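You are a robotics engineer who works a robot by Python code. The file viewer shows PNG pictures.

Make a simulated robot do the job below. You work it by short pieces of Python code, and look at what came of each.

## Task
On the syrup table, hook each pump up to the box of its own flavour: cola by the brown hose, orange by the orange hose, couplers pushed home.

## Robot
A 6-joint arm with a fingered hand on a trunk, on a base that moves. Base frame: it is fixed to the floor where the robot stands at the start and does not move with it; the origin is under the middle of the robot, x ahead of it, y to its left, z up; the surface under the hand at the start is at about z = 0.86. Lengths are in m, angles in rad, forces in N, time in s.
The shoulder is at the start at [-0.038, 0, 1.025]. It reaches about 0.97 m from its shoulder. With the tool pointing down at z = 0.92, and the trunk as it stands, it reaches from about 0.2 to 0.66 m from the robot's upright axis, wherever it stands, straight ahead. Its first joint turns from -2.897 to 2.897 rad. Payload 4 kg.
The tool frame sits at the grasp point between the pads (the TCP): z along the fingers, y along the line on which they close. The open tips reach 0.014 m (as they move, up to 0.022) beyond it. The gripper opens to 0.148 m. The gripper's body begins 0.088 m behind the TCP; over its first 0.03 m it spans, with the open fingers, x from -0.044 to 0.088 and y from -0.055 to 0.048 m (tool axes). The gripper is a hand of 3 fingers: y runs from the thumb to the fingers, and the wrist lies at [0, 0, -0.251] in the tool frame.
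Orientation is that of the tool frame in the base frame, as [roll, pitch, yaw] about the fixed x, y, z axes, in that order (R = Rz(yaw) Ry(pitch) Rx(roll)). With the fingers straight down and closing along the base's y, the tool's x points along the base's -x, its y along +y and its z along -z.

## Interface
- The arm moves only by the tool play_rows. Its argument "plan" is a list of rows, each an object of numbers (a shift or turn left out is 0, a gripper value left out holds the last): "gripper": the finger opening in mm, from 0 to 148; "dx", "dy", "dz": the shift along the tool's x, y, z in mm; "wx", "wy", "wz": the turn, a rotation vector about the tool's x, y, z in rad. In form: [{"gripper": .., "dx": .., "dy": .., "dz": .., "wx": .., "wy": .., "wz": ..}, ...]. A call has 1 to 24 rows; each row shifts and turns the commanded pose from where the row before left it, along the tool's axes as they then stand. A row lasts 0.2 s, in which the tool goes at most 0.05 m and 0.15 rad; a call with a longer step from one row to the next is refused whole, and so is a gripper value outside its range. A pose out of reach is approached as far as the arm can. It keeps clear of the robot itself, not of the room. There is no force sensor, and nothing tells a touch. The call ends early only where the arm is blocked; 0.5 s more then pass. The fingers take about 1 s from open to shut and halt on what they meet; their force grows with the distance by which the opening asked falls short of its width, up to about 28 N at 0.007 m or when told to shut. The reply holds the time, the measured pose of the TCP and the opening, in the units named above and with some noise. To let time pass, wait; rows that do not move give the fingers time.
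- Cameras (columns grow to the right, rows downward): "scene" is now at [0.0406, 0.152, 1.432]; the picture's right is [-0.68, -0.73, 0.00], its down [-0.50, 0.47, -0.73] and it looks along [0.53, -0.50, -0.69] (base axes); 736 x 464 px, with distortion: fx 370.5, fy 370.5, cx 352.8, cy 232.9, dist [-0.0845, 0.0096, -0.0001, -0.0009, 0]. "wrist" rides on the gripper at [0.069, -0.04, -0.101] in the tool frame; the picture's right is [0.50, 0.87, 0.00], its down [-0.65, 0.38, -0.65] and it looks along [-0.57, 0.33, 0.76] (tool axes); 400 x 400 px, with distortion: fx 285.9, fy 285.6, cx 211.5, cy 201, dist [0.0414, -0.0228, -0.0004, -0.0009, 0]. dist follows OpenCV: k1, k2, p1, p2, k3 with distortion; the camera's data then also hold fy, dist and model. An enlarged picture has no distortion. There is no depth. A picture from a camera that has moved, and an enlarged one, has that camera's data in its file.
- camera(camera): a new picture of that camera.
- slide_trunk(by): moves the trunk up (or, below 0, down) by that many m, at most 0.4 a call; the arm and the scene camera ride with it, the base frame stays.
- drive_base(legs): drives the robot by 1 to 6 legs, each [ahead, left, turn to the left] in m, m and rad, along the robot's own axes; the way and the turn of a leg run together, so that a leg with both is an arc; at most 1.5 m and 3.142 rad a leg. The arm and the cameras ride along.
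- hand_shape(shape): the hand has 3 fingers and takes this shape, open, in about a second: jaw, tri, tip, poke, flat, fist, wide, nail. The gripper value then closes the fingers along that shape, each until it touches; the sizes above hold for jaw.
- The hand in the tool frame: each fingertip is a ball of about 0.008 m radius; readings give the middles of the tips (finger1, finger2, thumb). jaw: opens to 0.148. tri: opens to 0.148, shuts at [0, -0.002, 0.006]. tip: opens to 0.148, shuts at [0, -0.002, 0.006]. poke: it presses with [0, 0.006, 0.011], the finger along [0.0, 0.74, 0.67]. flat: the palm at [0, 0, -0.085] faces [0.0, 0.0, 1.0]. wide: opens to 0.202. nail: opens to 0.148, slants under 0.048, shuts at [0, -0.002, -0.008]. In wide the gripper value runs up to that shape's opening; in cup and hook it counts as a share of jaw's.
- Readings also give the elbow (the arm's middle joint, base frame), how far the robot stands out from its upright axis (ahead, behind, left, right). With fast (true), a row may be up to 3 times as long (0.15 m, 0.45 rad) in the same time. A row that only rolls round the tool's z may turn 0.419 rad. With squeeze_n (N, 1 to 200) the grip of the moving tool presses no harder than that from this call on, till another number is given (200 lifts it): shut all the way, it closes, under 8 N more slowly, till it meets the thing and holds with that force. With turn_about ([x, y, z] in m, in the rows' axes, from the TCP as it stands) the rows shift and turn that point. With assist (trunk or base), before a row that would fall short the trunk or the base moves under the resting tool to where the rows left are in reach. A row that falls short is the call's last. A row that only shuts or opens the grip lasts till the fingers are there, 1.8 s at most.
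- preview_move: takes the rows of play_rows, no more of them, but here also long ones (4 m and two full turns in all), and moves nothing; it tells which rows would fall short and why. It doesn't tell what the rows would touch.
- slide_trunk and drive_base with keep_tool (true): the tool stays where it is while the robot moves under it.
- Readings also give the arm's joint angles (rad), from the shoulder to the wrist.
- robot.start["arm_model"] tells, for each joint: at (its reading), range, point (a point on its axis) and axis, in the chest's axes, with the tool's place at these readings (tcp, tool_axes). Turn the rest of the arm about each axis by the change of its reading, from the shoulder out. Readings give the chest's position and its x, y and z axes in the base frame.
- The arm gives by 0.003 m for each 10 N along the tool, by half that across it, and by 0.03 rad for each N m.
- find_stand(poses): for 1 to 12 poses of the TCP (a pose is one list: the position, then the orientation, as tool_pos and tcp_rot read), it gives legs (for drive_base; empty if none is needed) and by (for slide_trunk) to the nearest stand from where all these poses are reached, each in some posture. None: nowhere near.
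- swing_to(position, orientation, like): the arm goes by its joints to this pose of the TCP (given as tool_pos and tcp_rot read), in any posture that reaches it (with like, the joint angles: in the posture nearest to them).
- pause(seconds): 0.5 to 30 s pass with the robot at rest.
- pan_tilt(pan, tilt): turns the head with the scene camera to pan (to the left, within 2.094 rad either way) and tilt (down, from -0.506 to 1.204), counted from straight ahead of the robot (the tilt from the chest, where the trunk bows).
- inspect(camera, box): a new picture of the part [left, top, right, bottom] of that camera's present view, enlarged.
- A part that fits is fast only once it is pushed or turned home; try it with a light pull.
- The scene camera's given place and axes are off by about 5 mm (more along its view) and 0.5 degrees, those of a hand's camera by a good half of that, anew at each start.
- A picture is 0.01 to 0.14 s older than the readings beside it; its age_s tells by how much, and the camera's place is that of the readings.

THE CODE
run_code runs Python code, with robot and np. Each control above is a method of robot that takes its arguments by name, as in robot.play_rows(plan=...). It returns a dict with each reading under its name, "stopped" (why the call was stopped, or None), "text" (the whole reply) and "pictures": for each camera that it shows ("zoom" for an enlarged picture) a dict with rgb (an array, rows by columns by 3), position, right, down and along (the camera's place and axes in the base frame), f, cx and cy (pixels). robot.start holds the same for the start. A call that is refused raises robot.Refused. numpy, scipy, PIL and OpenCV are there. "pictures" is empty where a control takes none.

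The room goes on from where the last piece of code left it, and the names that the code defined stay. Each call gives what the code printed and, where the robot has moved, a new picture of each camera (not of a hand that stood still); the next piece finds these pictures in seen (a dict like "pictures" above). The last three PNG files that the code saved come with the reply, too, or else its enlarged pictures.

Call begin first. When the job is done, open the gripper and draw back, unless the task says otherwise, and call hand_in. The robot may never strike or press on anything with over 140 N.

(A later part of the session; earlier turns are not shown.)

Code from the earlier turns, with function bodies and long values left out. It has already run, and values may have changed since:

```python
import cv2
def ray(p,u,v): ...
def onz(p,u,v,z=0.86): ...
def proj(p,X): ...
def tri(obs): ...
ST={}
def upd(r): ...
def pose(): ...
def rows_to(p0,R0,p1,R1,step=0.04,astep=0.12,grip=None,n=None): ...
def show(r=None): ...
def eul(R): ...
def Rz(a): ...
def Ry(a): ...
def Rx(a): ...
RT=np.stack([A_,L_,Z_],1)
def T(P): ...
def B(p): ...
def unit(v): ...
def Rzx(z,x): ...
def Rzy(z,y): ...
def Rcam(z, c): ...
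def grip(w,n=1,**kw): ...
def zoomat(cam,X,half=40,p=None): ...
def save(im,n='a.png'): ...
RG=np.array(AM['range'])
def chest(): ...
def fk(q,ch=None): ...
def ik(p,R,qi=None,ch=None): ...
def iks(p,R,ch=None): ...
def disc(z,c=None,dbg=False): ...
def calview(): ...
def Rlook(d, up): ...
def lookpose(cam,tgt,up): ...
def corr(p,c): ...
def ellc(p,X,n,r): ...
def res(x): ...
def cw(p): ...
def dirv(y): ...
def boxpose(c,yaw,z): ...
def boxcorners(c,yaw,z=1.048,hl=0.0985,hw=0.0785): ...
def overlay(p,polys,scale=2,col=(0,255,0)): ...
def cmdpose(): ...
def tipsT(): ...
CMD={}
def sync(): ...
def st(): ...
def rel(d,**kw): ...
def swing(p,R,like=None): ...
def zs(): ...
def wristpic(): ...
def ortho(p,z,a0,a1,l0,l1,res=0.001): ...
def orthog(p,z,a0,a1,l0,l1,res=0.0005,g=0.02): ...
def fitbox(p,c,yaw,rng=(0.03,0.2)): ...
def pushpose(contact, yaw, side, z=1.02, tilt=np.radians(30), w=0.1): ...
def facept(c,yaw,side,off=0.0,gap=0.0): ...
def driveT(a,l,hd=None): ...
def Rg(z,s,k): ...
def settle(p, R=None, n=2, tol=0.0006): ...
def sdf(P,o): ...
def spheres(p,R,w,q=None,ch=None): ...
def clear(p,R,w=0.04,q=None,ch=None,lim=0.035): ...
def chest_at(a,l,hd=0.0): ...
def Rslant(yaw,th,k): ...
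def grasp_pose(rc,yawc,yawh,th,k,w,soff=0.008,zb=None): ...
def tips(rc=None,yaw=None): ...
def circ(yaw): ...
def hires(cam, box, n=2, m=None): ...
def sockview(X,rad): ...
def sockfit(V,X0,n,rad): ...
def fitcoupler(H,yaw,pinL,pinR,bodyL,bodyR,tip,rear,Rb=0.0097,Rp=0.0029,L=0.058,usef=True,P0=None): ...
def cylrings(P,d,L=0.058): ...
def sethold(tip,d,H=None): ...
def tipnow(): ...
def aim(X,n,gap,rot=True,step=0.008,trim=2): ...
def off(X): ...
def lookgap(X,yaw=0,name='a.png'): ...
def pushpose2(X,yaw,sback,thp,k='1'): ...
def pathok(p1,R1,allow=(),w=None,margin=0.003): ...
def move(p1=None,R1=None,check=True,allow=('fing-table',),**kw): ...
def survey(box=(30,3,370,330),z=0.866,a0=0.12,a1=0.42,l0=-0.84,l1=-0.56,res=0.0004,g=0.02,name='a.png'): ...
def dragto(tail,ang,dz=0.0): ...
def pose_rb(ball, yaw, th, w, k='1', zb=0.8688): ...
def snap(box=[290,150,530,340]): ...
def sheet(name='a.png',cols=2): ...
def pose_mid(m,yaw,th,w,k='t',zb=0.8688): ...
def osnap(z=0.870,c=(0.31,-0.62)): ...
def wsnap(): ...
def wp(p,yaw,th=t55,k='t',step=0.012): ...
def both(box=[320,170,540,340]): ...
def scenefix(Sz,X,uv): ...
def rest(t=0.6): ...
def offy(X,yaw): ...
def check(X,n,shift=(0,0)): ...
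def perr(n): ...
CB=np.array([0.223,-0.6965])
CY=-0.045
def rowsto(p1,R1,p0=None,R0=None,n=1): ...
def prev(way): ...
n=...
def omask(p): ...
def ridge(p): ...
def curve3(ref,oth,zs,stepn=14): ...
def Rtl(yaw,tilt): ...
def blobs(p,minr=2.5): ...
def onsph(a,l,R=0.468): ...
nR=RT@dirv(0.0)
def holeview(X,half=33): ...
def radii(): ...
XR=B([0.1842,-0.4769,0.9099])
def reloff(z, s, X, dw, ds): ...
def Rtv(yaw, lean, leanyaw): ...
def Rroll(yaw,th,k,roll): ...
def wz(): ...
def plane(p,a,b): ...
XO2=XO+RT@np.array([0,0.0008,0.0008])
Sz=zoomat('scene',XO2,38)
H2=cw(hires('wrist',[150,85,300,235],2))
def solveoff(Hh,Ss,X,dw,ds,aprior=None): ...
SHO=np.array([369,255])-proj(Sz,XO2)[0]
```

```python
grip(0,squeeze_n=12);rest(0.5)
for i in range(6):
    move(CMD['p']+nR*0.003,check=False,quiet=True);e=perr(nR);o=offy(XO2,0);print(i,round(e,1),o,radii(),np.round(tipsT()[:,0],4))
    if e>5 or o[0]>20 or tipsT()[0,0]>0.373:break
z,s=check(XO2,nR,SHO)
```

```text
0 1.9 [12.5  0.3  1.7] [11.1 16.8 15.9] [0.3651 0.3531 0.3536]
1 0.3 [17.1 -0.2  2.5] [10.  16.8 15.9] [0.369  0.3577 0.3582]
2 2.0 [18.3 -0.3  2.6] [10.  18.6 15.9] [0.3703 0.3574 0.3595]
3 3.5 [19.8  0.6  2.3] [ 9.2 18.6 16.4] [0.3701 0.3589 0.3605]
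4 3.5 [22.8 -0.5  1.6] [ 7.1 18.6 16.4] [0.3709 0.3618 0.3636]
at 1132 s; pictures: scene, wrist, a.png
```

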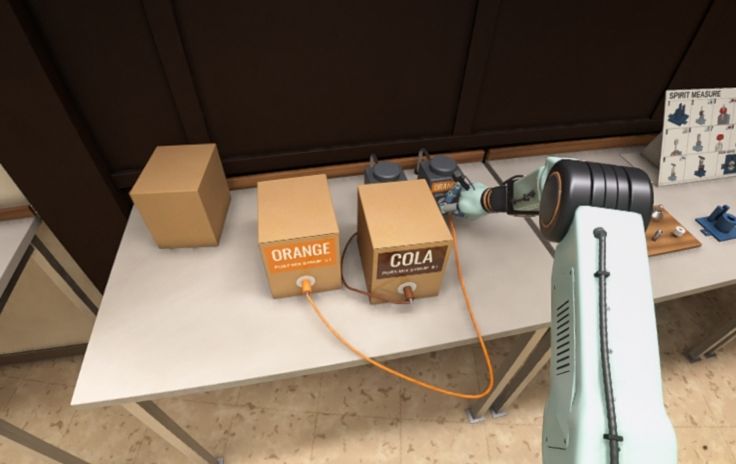

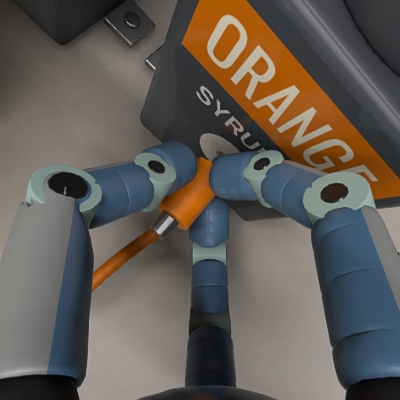

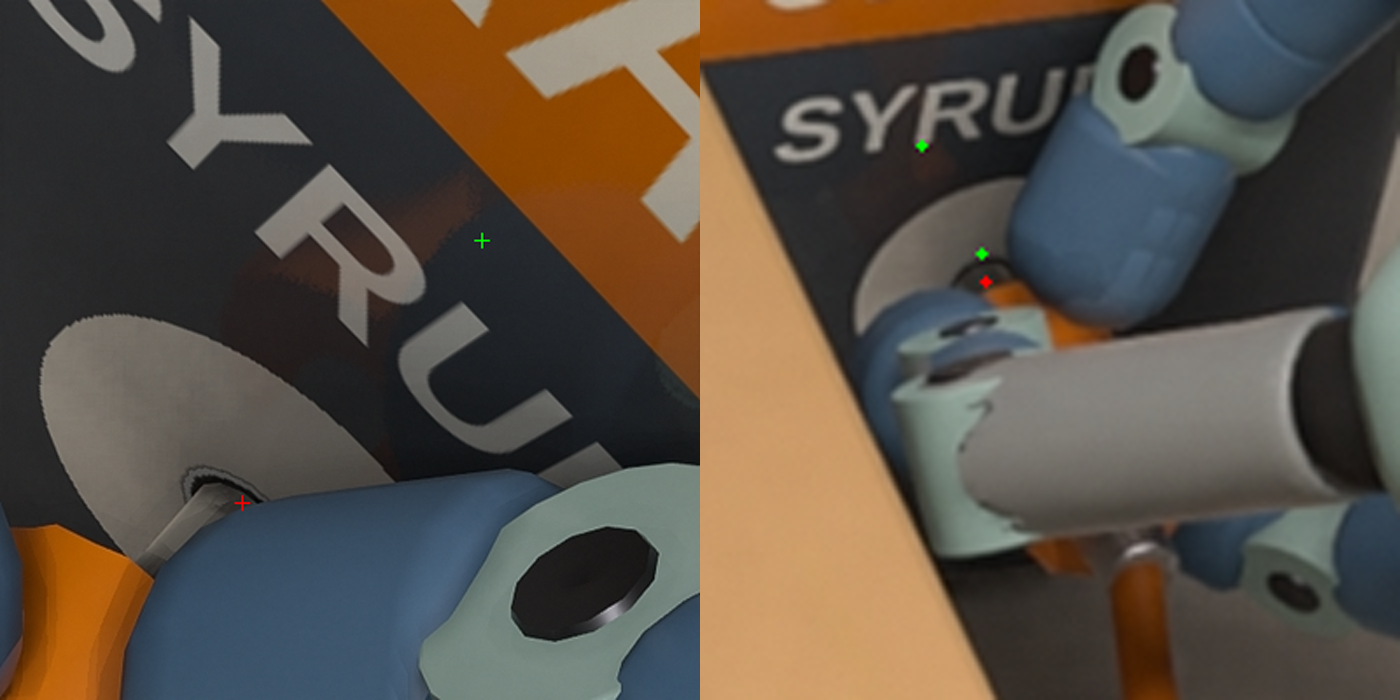

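```python
e=perr(nR)
move(CMD['p']-nR*(e/1000),check=False,quiet=True)
grip(18,squeeze_n=2);print(np.round(tipsT()[:,0],4),radii())
move(CMD['p']-nR*0.004,check=False,quiet=True,grip=24);rest(0.5);print(np.round(tipsT()[:,0],4),radii())
move(CMD['p']-nR*0.006,check=False,quiet=True);grip(34,squeeze_n=10);print(np.round(tipsT(),4))
a=wristpic()['rgb']
move(CMD['p']-CMD['R'][:,2]*0.012-nR*0.02,check=False,quiet=True,step=0.008)
b=wristpic()['rgb']
R70=Rroll(0,np.radians(70),'1',25);XO3=XO2+RT@np.array([0,0.0004,0.0012])
p=XO3-nR*(0.011+0.0295+0.024)-R70[:,2]*0.006
move(p,R70,step=0.008,astep=0.05);print(np.round(tipsT(),4))
c=wristpic()['rgb'];save(cv2.resize(np.hstack([a,b,c]),None,fx=1.3,fy=1.3),'b.png')
z,s=check(XO2,nR,SHO)
```

```text
[0.374  0.3633 0.3622] [10.2 18.4 16.5]
[0.3735 0.3599 0.3605] [11.8 21.1 19.5]
[[ 0.3756 -0.8846  0.9333]
 [ 0.3516 -0.8923  0.8998]
 [ 0.3517 -0.8541  0.919 ]]
t 1138.9 T [ 0.3166 -0.8762  0.9113] err mm [ 1.1 -0.2 -0.6] rerr [-0.001 -0.004 -0.001] w 0.034 q [ 0.46  1.02  0.    1.65 -0.72 -0.97  1.8 ]
[[ 0.3311 -0.8847  0.931 ]
 [ 0.3179 -0.8894  0.8893]
 [ 0.3172 -0.8512  0.9085]]
at 1139 s; pictures: scene, wrist, b.png, a.png
```

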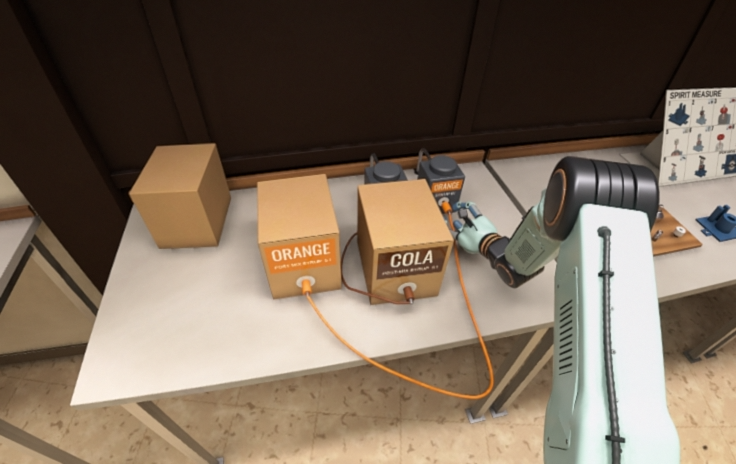

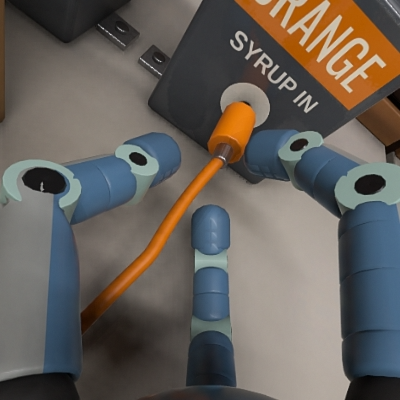

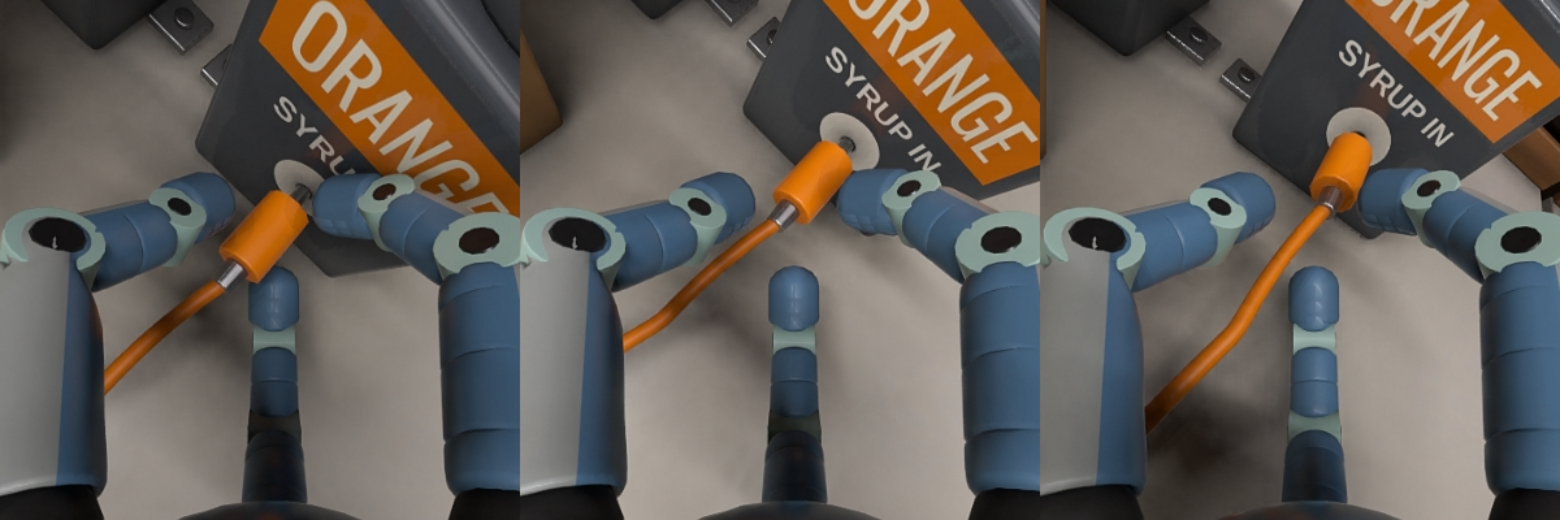

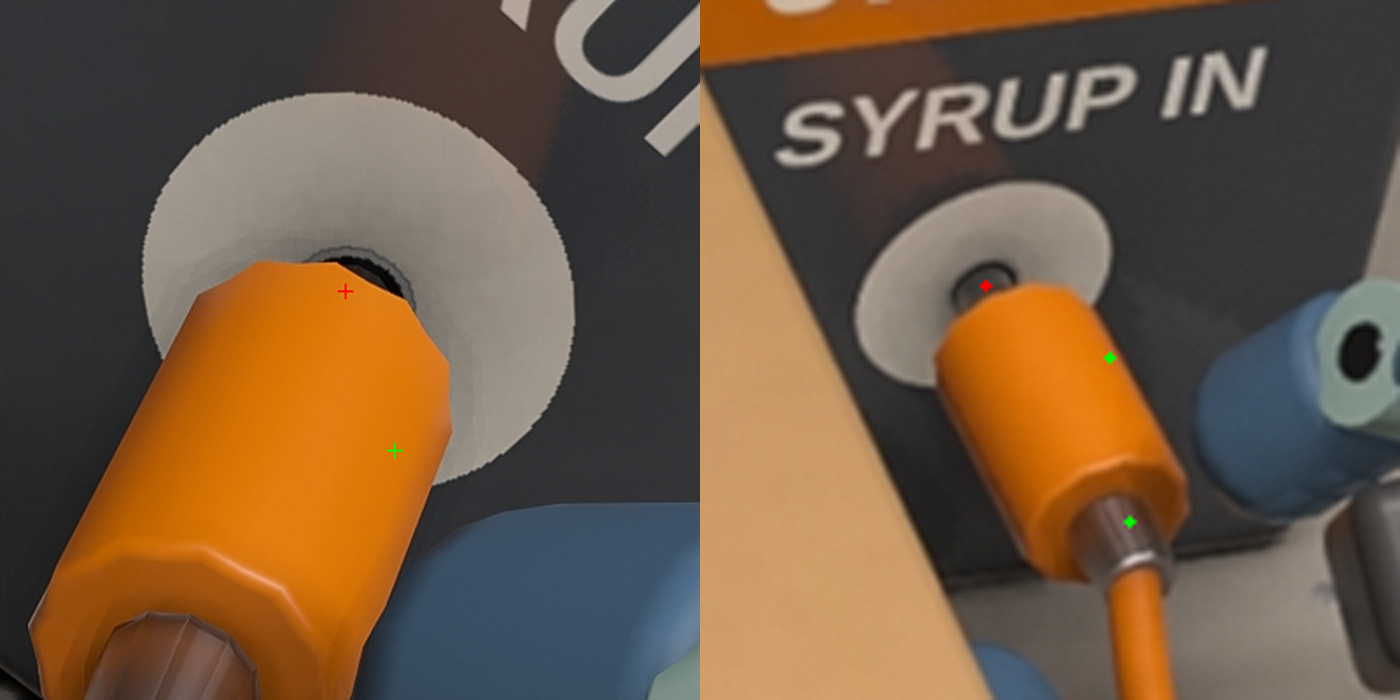

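```python
move(CMD['p']+nR*0.012,check=False,quiet=True,step=0.005)
grip(0,squeeze_n=10);rest(0.6);st();print(np.round(tipsT(),4),radii())
for i in range(9):
    move(CMD['p']+nR*0.003,check=False,quiet=True);e=perr(nR);print(i,round(e,1),np.round(T(pose()[0]),4),radii(),np.round(tipsT()[:,0],4))
    if e>10.5:break
z,s=check(XO2,nR,SHO)
```

```text
t 1142.0 T [ 0.3278 -0.8773  0.9124] err mm [ 0.3 -1.2  0.5] rerr [-0.001 -0.007 -0.006] w 0.0007 q [ 0.45  1.03  0.    1.61 -0.72 -0.95  1.82]
[[ 0.3387 -0.8822  0.9209]
 [ 0.333  -0.8827  0.9021]
 [ 0.3336 -0.8676  0.9095]] [12.8 10.5  8.8]
0 2.5 [ 0.328  -0.8777  0.9125] [12.8 10.5  8.8] [0.3389 0.3332 0.3338]
1 5.2 [ 0.3283 -0.8777  0.9128] [12.8 10.5  8.8] [0.3392 0.3335 0.3341]
2 7.4 [ 0.3292 -0.8784  0.912 ] [12.6 10.5 10.3] [0.339  0.3344 0.3341]
3 5.9 [ 0.3337 -0.8776  0.9139] [12.6 10.5  8.9] [0.3436 0.3389 0.3386]
4 4.3 [ 0.3382 -0.877   0.9125] [12.6 10.5  8.9] [0.3481 0.3434 0.3432]
5 5.3 [ 0.3402 -0.8768  0.913 ] [12.6 10.5  8.9] [0.3501 0.3454 0.3452]
6 7.8 [ 0.3408 -0.877   0.9133] [12.6 10.5 10.3] [0.3507 0.346  0.3453]
7 11.6 [ 0.34   -0.8779  0.9151] [12.6 10.5 10.3] [0.3499 0.3452 0.3445]
at 1145 s; pictures: scene, wrist, a.png
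```

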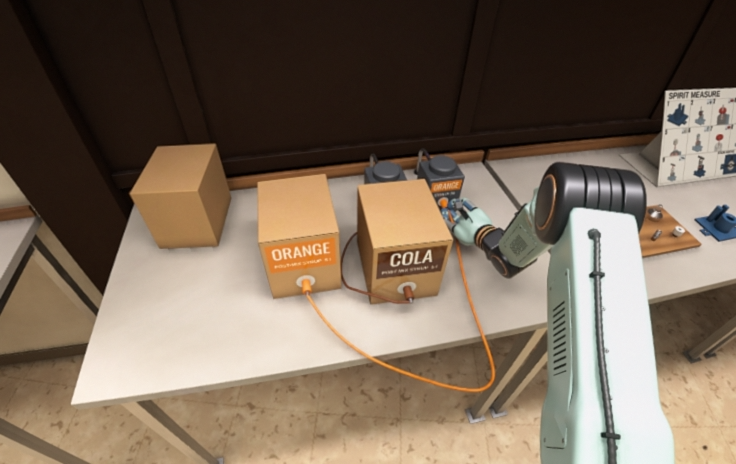

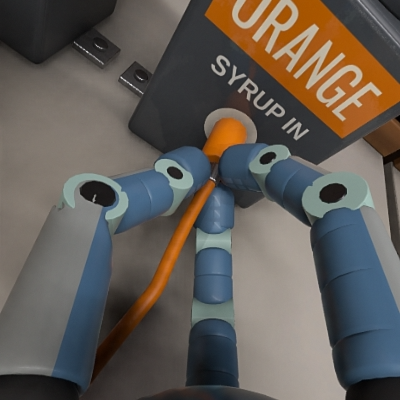

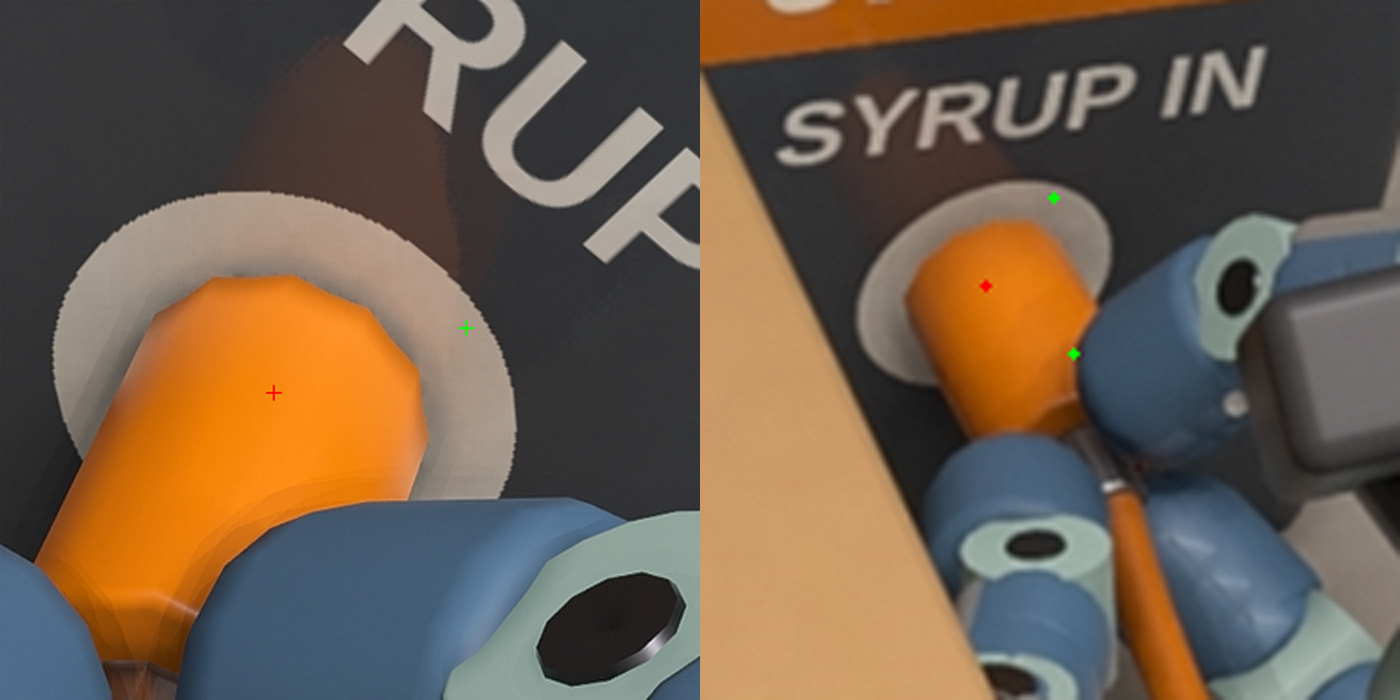

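```python
e=perr(nR)
move(CMD['p']-nR*(e/1000),check=False,quiet=True,step=0.005);print(round(perr(nR),1),np.round(T(pose()[0]),4))
for i in range(2):
    move(CMD['p']-nR*0.002,check=False,quiet=True);print(round(perr(nR),1),np.round(T(pose()[0]),4),radii())
grip(20);grip(36);rest(0.5)
move(CMD['p']-CMD['R'][:,2]*0.03,check=False,quiet=True,step=0.008)
z,s=check(XO2,nR,SHO)
move(CMD['p']-CMD['R'][:,2]*0.03+np.array([0,0,0.05]),check=False,step=0.01)
```

```text
1.4 [ 0.3386 -0.8763  0.9131]
-1.3 [ 0.3393 -0.8763  0.9136] [13.  10.5  8.7]
-2.7 [ 0.3387 -0.8762  0.9134] [13.  10.5  8.7]
t 1152.8 T [ 0.2809 -0.8848  0.9805] err mm [ 1.3 -0.1  0. ] rerr [-0.002 -0.003  0.001] w 0.0359 q [ 0.51  0.82  0.    1.83 -0.79 -0.98  1.84]
at 1153 s; pictures: scene, wrist, a.png
```

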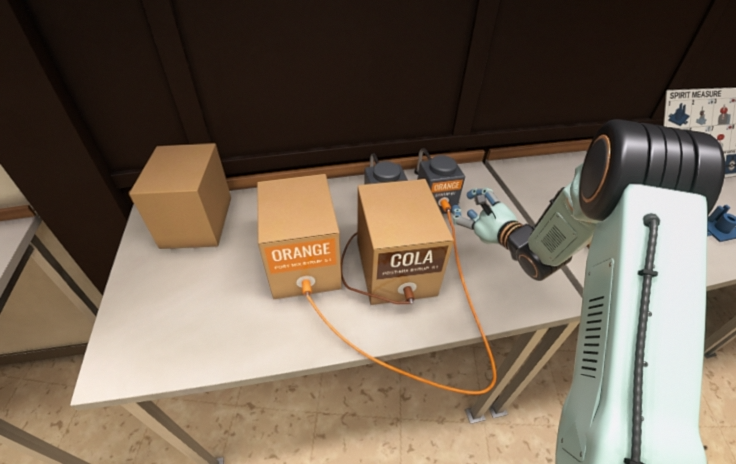

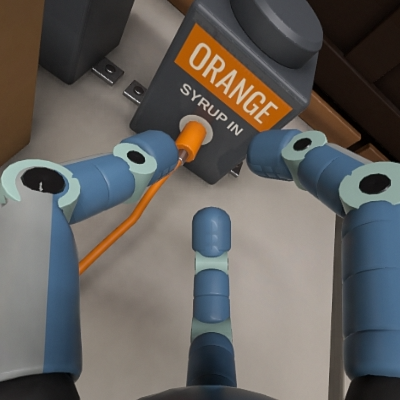

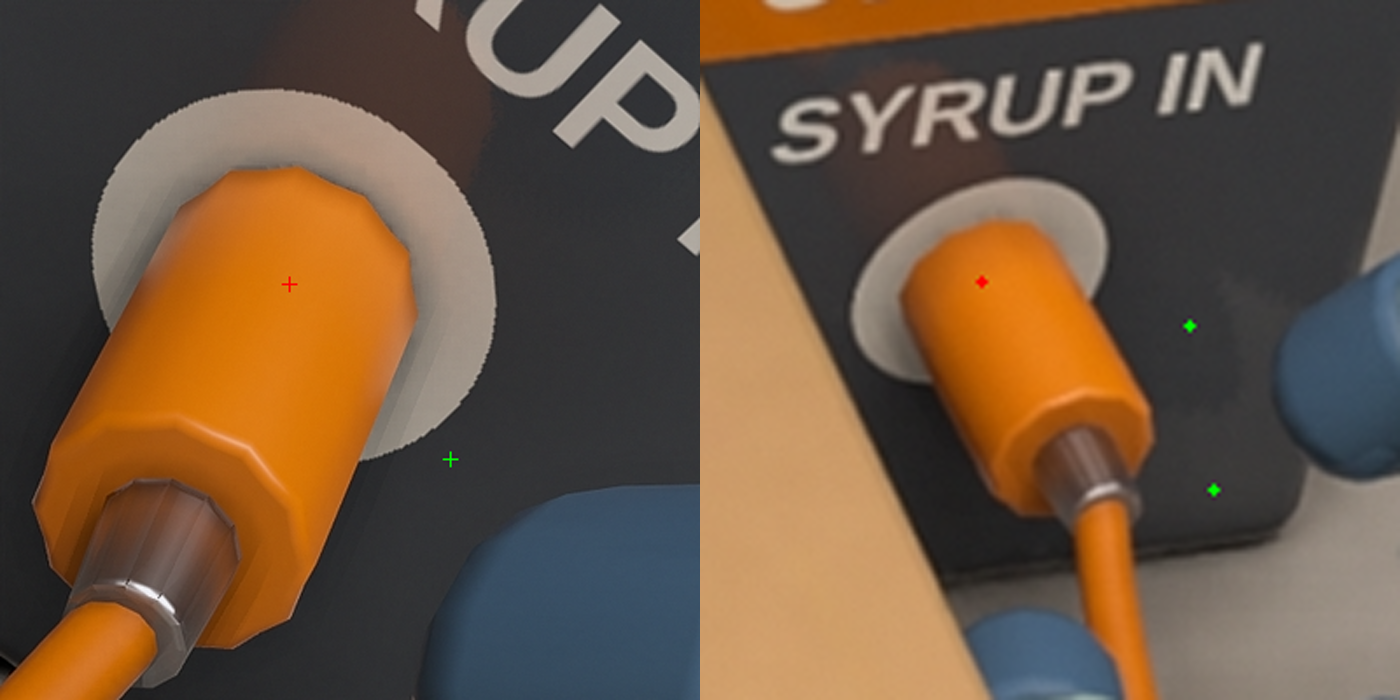

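```python
move(B([0.22,-0.89,1.13]),step=0.03,grip=120)
def golook(cam,tgt):
    best=None;q0=np.array(ST['joint angles'])
    for ang in range(-180,180,20):
        pp,RR=lookpose(cam,tgt,dirv(np.radians(ang)));q,e=ik(pp,RR)
        if e>1e-4 or clear(pp,RR,0.12,q,None,0.025) or np.min(np.minimum(q-RG[:,0],RG[:,1]-q)[[0,1,3,4,5,6]])<0.15 or abs(q[5])<0.3: continue
        c=np.abs(q-q0).sum()
        if best is None or c<best[0]: best=(c,pp,RR,q)
    move(best[1],best[2],step=0.03,astep=0.1,quiet=True)
outs=[];boxfits=[]
XC=B([0.3842,-0.7212,0.9094]);XB_=B(np.r_[CB-0.0985*dirv(CY)[:2],0.911])
for nm,X,yaw in (('opump',XO2,0),('cpump',XC,0),('cbox',XB_,CY),('obox',XR,0)):
    t=T(X)
    golook([t[0]-0.012,t[1],1.25],[t[0]-0.015,t[1],0.9])
    w=cw(zoomat('wrist',X-nR*0.015,40));outs.append(orthog(w,0.91,t[0]-0.055,t[0]+0.02,t[1]-0.0375,t[1]+0.0375,0.00018,0.01));print(nm,np.round(T(w['position']),3))
    if nm in('cbox','cpump'): print(' cola box',fitbox(wristpic(),CB,CY))
    if nm=='obox': print(' orange box',fitbox(wristpic(),np.array([0.282,-0.479]),0))
n=min(o.shape[0] for o in outs);save(np.hstack([o[:n] for o in outs]),'a.png')
```

```text
t 1154.3 T [ 0.2205 -0.8883  1.1291] err mm [ 0.5  1.7 -0.9] rerr [-0.002 -0.003 -0.005] w 0.1154 q [ 0.6   0.42  0.    2.04 -1.   -0.89  2.07]
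IK fail 5 8 [ 0.32  0.48  0.    1.68 -1.17 -0.13  3.  ] 0.003944802245343003
Traceback (most recent call last):
  File "code211", line 14, in <module>
    golook([t[0]-0.012,t[1],1.25],[t[0]-0.015,t[1],0.9])
    ~~~~~~^^^^^^^^^^^^^^^^^^^^^^^^^^^^^^^^^^^^^^^^^^^^^^
  File "code211", line 9, in golook
    move(best[1],best[2],step=0.03,astep=0.1,quiet=True)
    ~~~~^^^^^^^^^^^^^^^^^^^^^^^^^^^^^^^^^^^^^^^^^^^^^^^^
  File "code58", line 17, in move
    if check and not pathok(np.array(p1,float),R1,allow,kw.get('grip')): raise RuntimeError('path refused')
                                                                         ^^^^^^^^^^^^^^^^^^^^^^^^^^^^^^^^^^
RuntimeError: path refused
at 1154 s; pictures: scene, wrist
```

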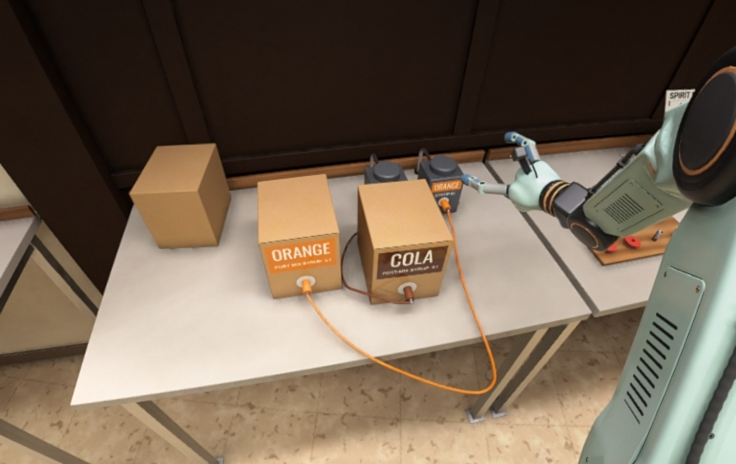

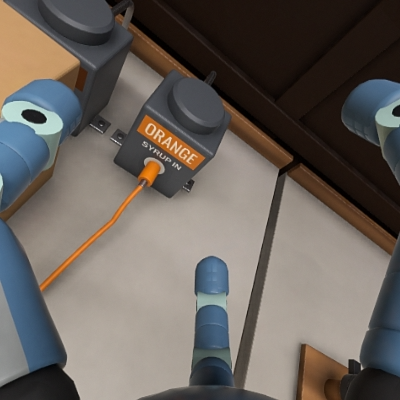

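```python
move(B([0.15,-0.88,1.24]),step=0.03)
pp,RR=lookpose([0.22,-0.87,1.37],[0.217,-0.87,0.9],[0,1,0]);qs=iks(pp,RR);print(np.round(qs,2))
swing(pp,RR,[q for q in qs if q[5]>0][0])
outs=[]
for nm,X,yaw in (('opump',XO2,0),('cpump',XC,0),('cbox',XB_,CY),('obox',XR,0)):
    t=T(X)
    pp,RR=lookpose([t[0]-0.012,t[1],1.26],[t[0]-0.015,t[1],0.9],[0,1,0])
    move(pp,RR,step=0.03,astep=0.1,quiet=True)
    w=cw(zoomat('wrist',X-nR*0.015,40));outs.append(orthog(w,0.91,t[0]-0.055,t[0]+0.02,t[1]-0.0375,t[1]+0.0375,0.00018,0.01));print(nm,np.round(T(w['position']),3))
    if nm in('cbox','cpump'): print(' cola box',fitbox(wristpic(),CB,CY))
    if nm=='obox': print(' orange box',fitbox(wristpic(),np.array([0.282,-0.479]),0))
n=min(o.shape[0] for o in outs);save(np.hstack([o[:n] for o in outs]),'a.png')
```

```text
t 1155.8 T [ 0.1516 -0.879   1.2394] err mm [ 1.6  1.  -0.6] rerr [-0.001 -0.003 -0.004] w 0.1154 q [ 0.7   0.09  0.    2.15 -1.26 -0.86  2.37]
[]
Traceback (most recent call last):
  File "code212", line 3, in <module>
    swing(pp,RR,[q for q in qs if q[5]>0][0])
                ~~~~~~~~~~~~~~~~~~~~~~~~~^^^
IndexError: list index out of range
at 1156 s; pictures: scene, wrist
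```

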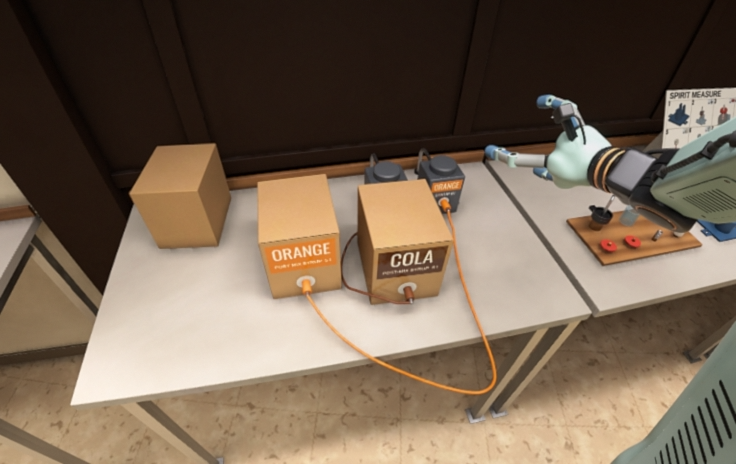

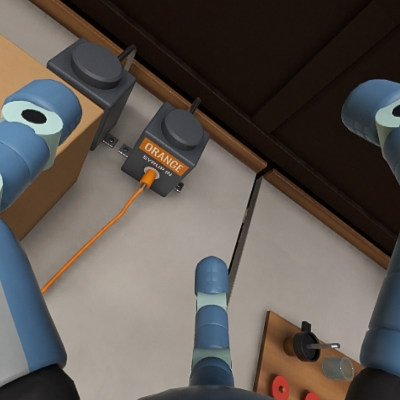

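```python
views=[('opump',XO2),('cpump',XC),('cbox',XB_),('obox',XR)]
for ang in (20,35,50,65):
    q=np.array([0.4,0.5,0,1.5,1.0,0.8,0]);out=[]
    for nm,X in [('start',B([0.2,-0.87,0]))]+views:
        t=T(X);pp,RR=lookpose([t[0]-0.012,t[1],1.37 if nm=='start' else 1.26],[t[0]-0.015,t[1],0.9],dirv(np.radians(ang)));q,e=ik(pp,RR,q);out.append((np.round(q[[3,4,5,6]],2).tolist(),round(e,3),clear(pp,RR,0.12,q,None,0.02)))
    print(ang,out)
```

```text
20 [([1.59, 0.76, 0.91, 0.83], np.float64(0.0), []), ([0.93, 0.65, 0.88, 1.05], np.float64(0.0), []), ([1.21, 0.58, 0.64, 1.23], np.float64(0.0), []), ([2.22, 1.08, 0.4, 0.63], np.float64(0.0), []), ([1.96, -0.18, 0.2, 2.27], np.float64(0.0), [])]
35 [([1.45, 0.79, 1.14, 0.62], np.float64(0.0), []), ([0.63, 0.7, 1.17, 0.88], np.float64(0.0), []), ([1.06, 0.7, 0.87, 0.93], np.float64(0.0), []), ([2.14, 1.06, 0.65, 0.4], np.float64(0.0), []), ([1.94, 0.72, 0.31, 1.12], np.float64(0.0), [])]
50 [([1.27, 0.78, 1.37, 0.45], np.float64(0.0), []), ([0.21, 0.73, 1.47, 0.79], np.float64(0.017), []), ([0.8, 0.72, 1.15, 0.76], np.float64(0.0), []), ([2.02, 0.98, 0.87, 0.24], np.float64(0.0), []), ([1.87, 0.9, 0.54, 0.7], np.float64(0.0), [])]
65 [([1.04, 0.75, 1.6, 0.32], np.float64(0.0), []), ([0.21, 0.76, 1.57, 0.58], np.float64(0.047), []), ([0.21, 0.72, 1.54, 0.74], np.float64(0.006), []), ([1.89, 0.88, 1.07, 0.11], np.float64(0.0), []), ([1.75, 0.89, 0.77, 0.49], np.float64(0.0), [])]
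at 1156 s; pictures: none, as the robot has not moved
```

```python
up=dirv(np.radians(35))
pp,RR=lookpose([0.188,-0.87,1.37],[0.185,-0.87,0.9],up);q,e=ik(pp,RR,[0.4,0.5,0,1.5,0.8,1.1,0.6])
swing(pp,RR,q)
outs=[]
for nm,X in views:
    t=T(X)
    pp,RR=lookpose([t[0]-0.012,t[1],1.26],[t[0]-0.015,t[1],0.9],up)
    move(pp,RR,step=0.03,astep=0.1,quiet=True)
    w=cw(zoomat('wrist',X-nR*0.015,40));outs.append(orthog(w,0.91,t[0]-0.055,t[0]+0.02,t[1]-0.0375,t[1]+0.0375,0.00018,0.01));print(nm,np.round(T(w['position']),3))
    if nm in('cbox','cpump'): print(' cola box',fitbox(wristpic(),CB,CY))
    if nm=='obox': print(' orange box',fitbox(wristpic(),np.array([0.282,-0.479]),0))
n=min(o.shape[0] for o in outs);save(np.hstack([o[:n] for o in outs]),'a.png')
```

```text
t 1159.2 T [ 0.1928 -0.8671  1.2421] err mm [ 0.7 -0.3  0.7] rerr [0.001 0.002 0.005] w 0.1155 q [0.6  0.32 0.   1.44 0.79 1.14 0.61]
opump [ 0.373 -0.876  1.259]
cpump [ 0.371 -0.72   1.259]
 cola box (array([ 0.2265, -0.6966]), np.float64(-0.050516619913331604), np.float64(-10.395700454711914))
cbox [ 0.112 -0.69   1.259]
 cola box (array([ 0.2243, -0.6949]), np.float64(-0.03320201554913643), np.float64(-14.650705337524414))
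obox [ 0.171 -0.476  1.261]
 orange box (array([ 0.2865, -0.4768]), np.float64(-0.0009123930321316216), np.float64(-15.869887351989746))
at 1167 s; pictures: scene, wrist, a.png
```

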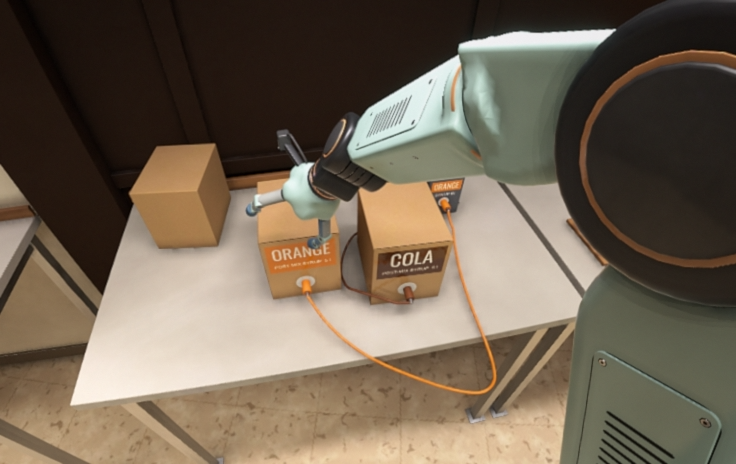

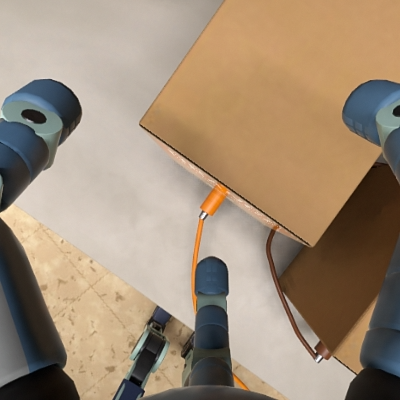

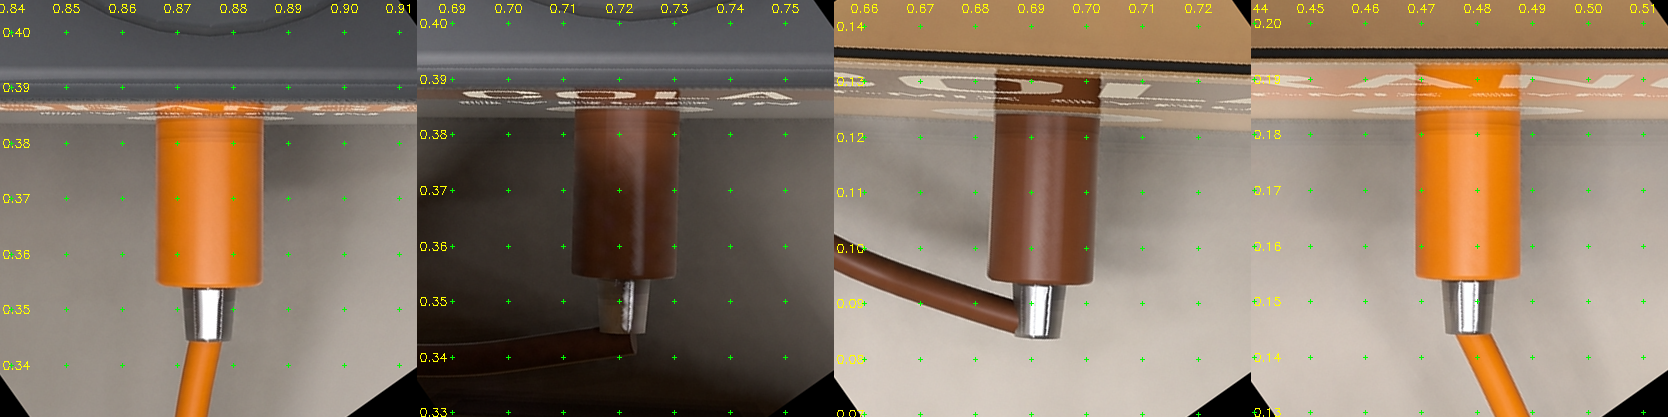

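```python
s0=robot.start['pictures']['scene']
print('start cola',fitbox(s0,np.array([0.2525,-0.681]),-0.11),'\nstart orange',fitbox(s0,np.array([0.282,-0.479]),0),'\nstart plain',fitbox(s0,np.array([0.485,-0.197]),-0.13))
move(B([0.05,-0.80,1.25]),step=0.03,grip=148)
driveT(-0.50,-0.55)
move(B([-0.12,-0.92,1.2]),step=0.03)
upd(robot.pan_tilt(pan=-0.2,tilt=0.75));rest(2)
s1=robot.camera(camera='scene')['pictures']['scene']
print('now cola',fitbox(s1,CB,CY),'\nnow orange',fitbox(s1,np.array([0.282,-0.479]),0),'\nnow plain',fitbox(s1,np.array([0.485,-0.197]),-0.13))
z=hires('scene',[130,90,610,390],2);save(z['rgb'],'a.png');save(s0['rgb'],'b.png');st()
```

```text
start cola (array([ 0.2422, -0.6655]), np.float64(-0.11075696512709368), np.float64(-20.491674423217773)) 
start orange (array([ 0.2737, -0.4688]), np.float64(-0.0029594904738244566), np.float64(-24.841604232788086)) 
start plain (array([ 0.4671, -0.1975]), np.float64(-0.1377567082117483), np.float64(-23.996723175048828))
t 1170.2 T [ 0.0489 -0.7997  1.2525] err mm [-1.1  0.3  2.5] rerr [ 0.004 -0.004  0.006] w 0.1469 q [ 0.67 -0.09  0.    1.96  0.83  1.12  0.48]
None [-0.5031 -0.551   0.    ] 0.009000000000000008
t 1175.1 T [-0.1202 -0.9212  1.1999] err mm [-0.2 -1.2 -0.1] rerr [-0.002  0.     0.002] w 0.1469 q [1.11 0.4  0.   1.49 0.79 1.41 0.16]
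now cola (array([ 0.2143, -0.6927]), np.float64(-0.04074316854831751), np.float64(-23.147233963012695)) 
now orange (array([ 0.2745, -0.4785]), np.float64(-1.4343819376740863e-05), np.float64(-25.91851806640625)) 
now plain (array([ 0.4675, -0.2034]), np.float64(-0.13902072037203272), np.float64(-21.776090621948242))
t 1178.1 T [-0.1213 -0.9202  1.2009] err mm [-1.3 -0.2  0.9] rerr [-0.002  0.     0.002] w 0.1469 q [1.11 0.4  0.   1.49 0.79 1.41 0.16]
at 1178 s; pictures: scene, wrist, a.png, b.png
```

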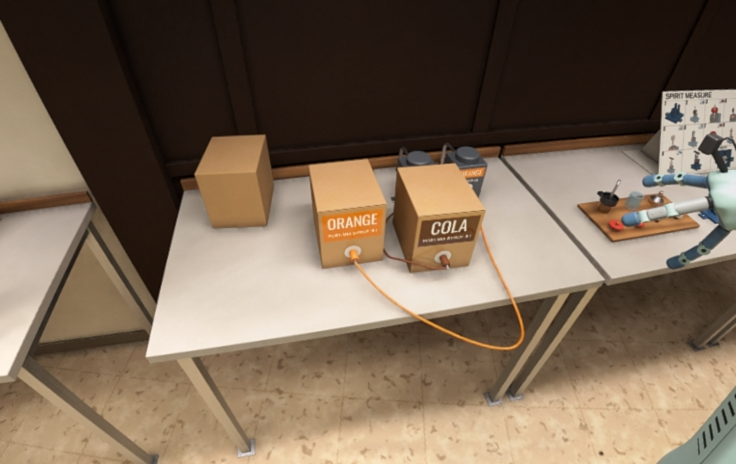

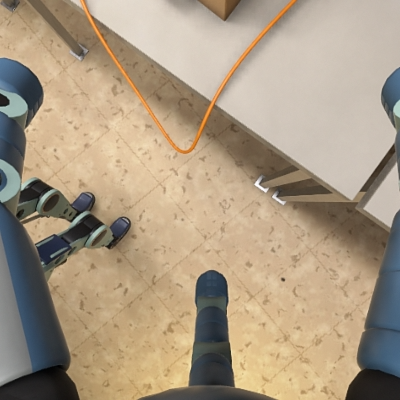

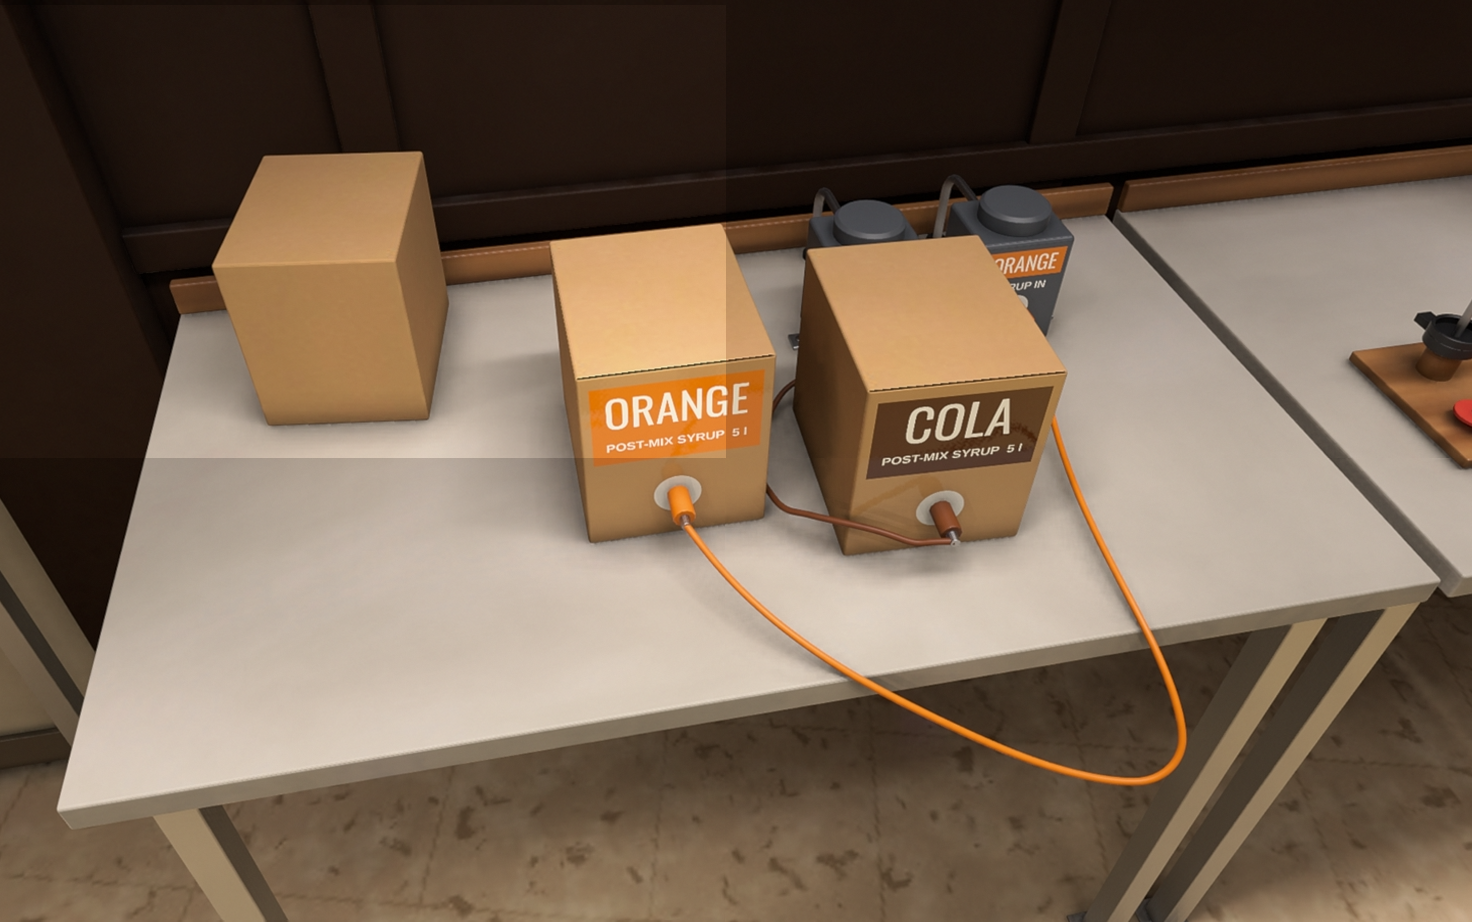

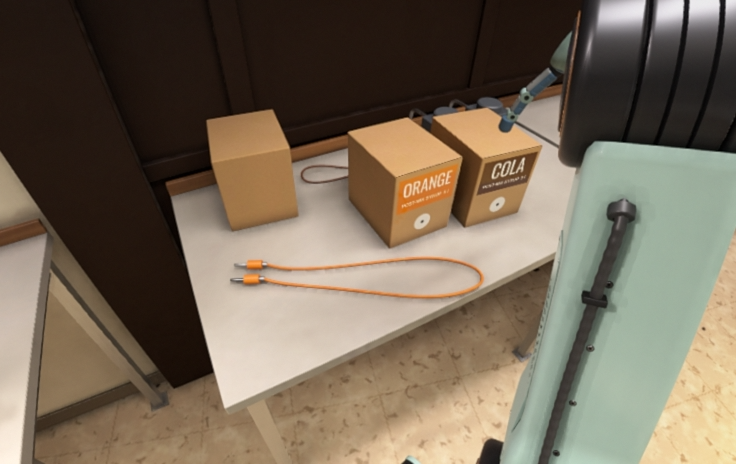

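Request:
hand_in()

```text
Handed in.
```

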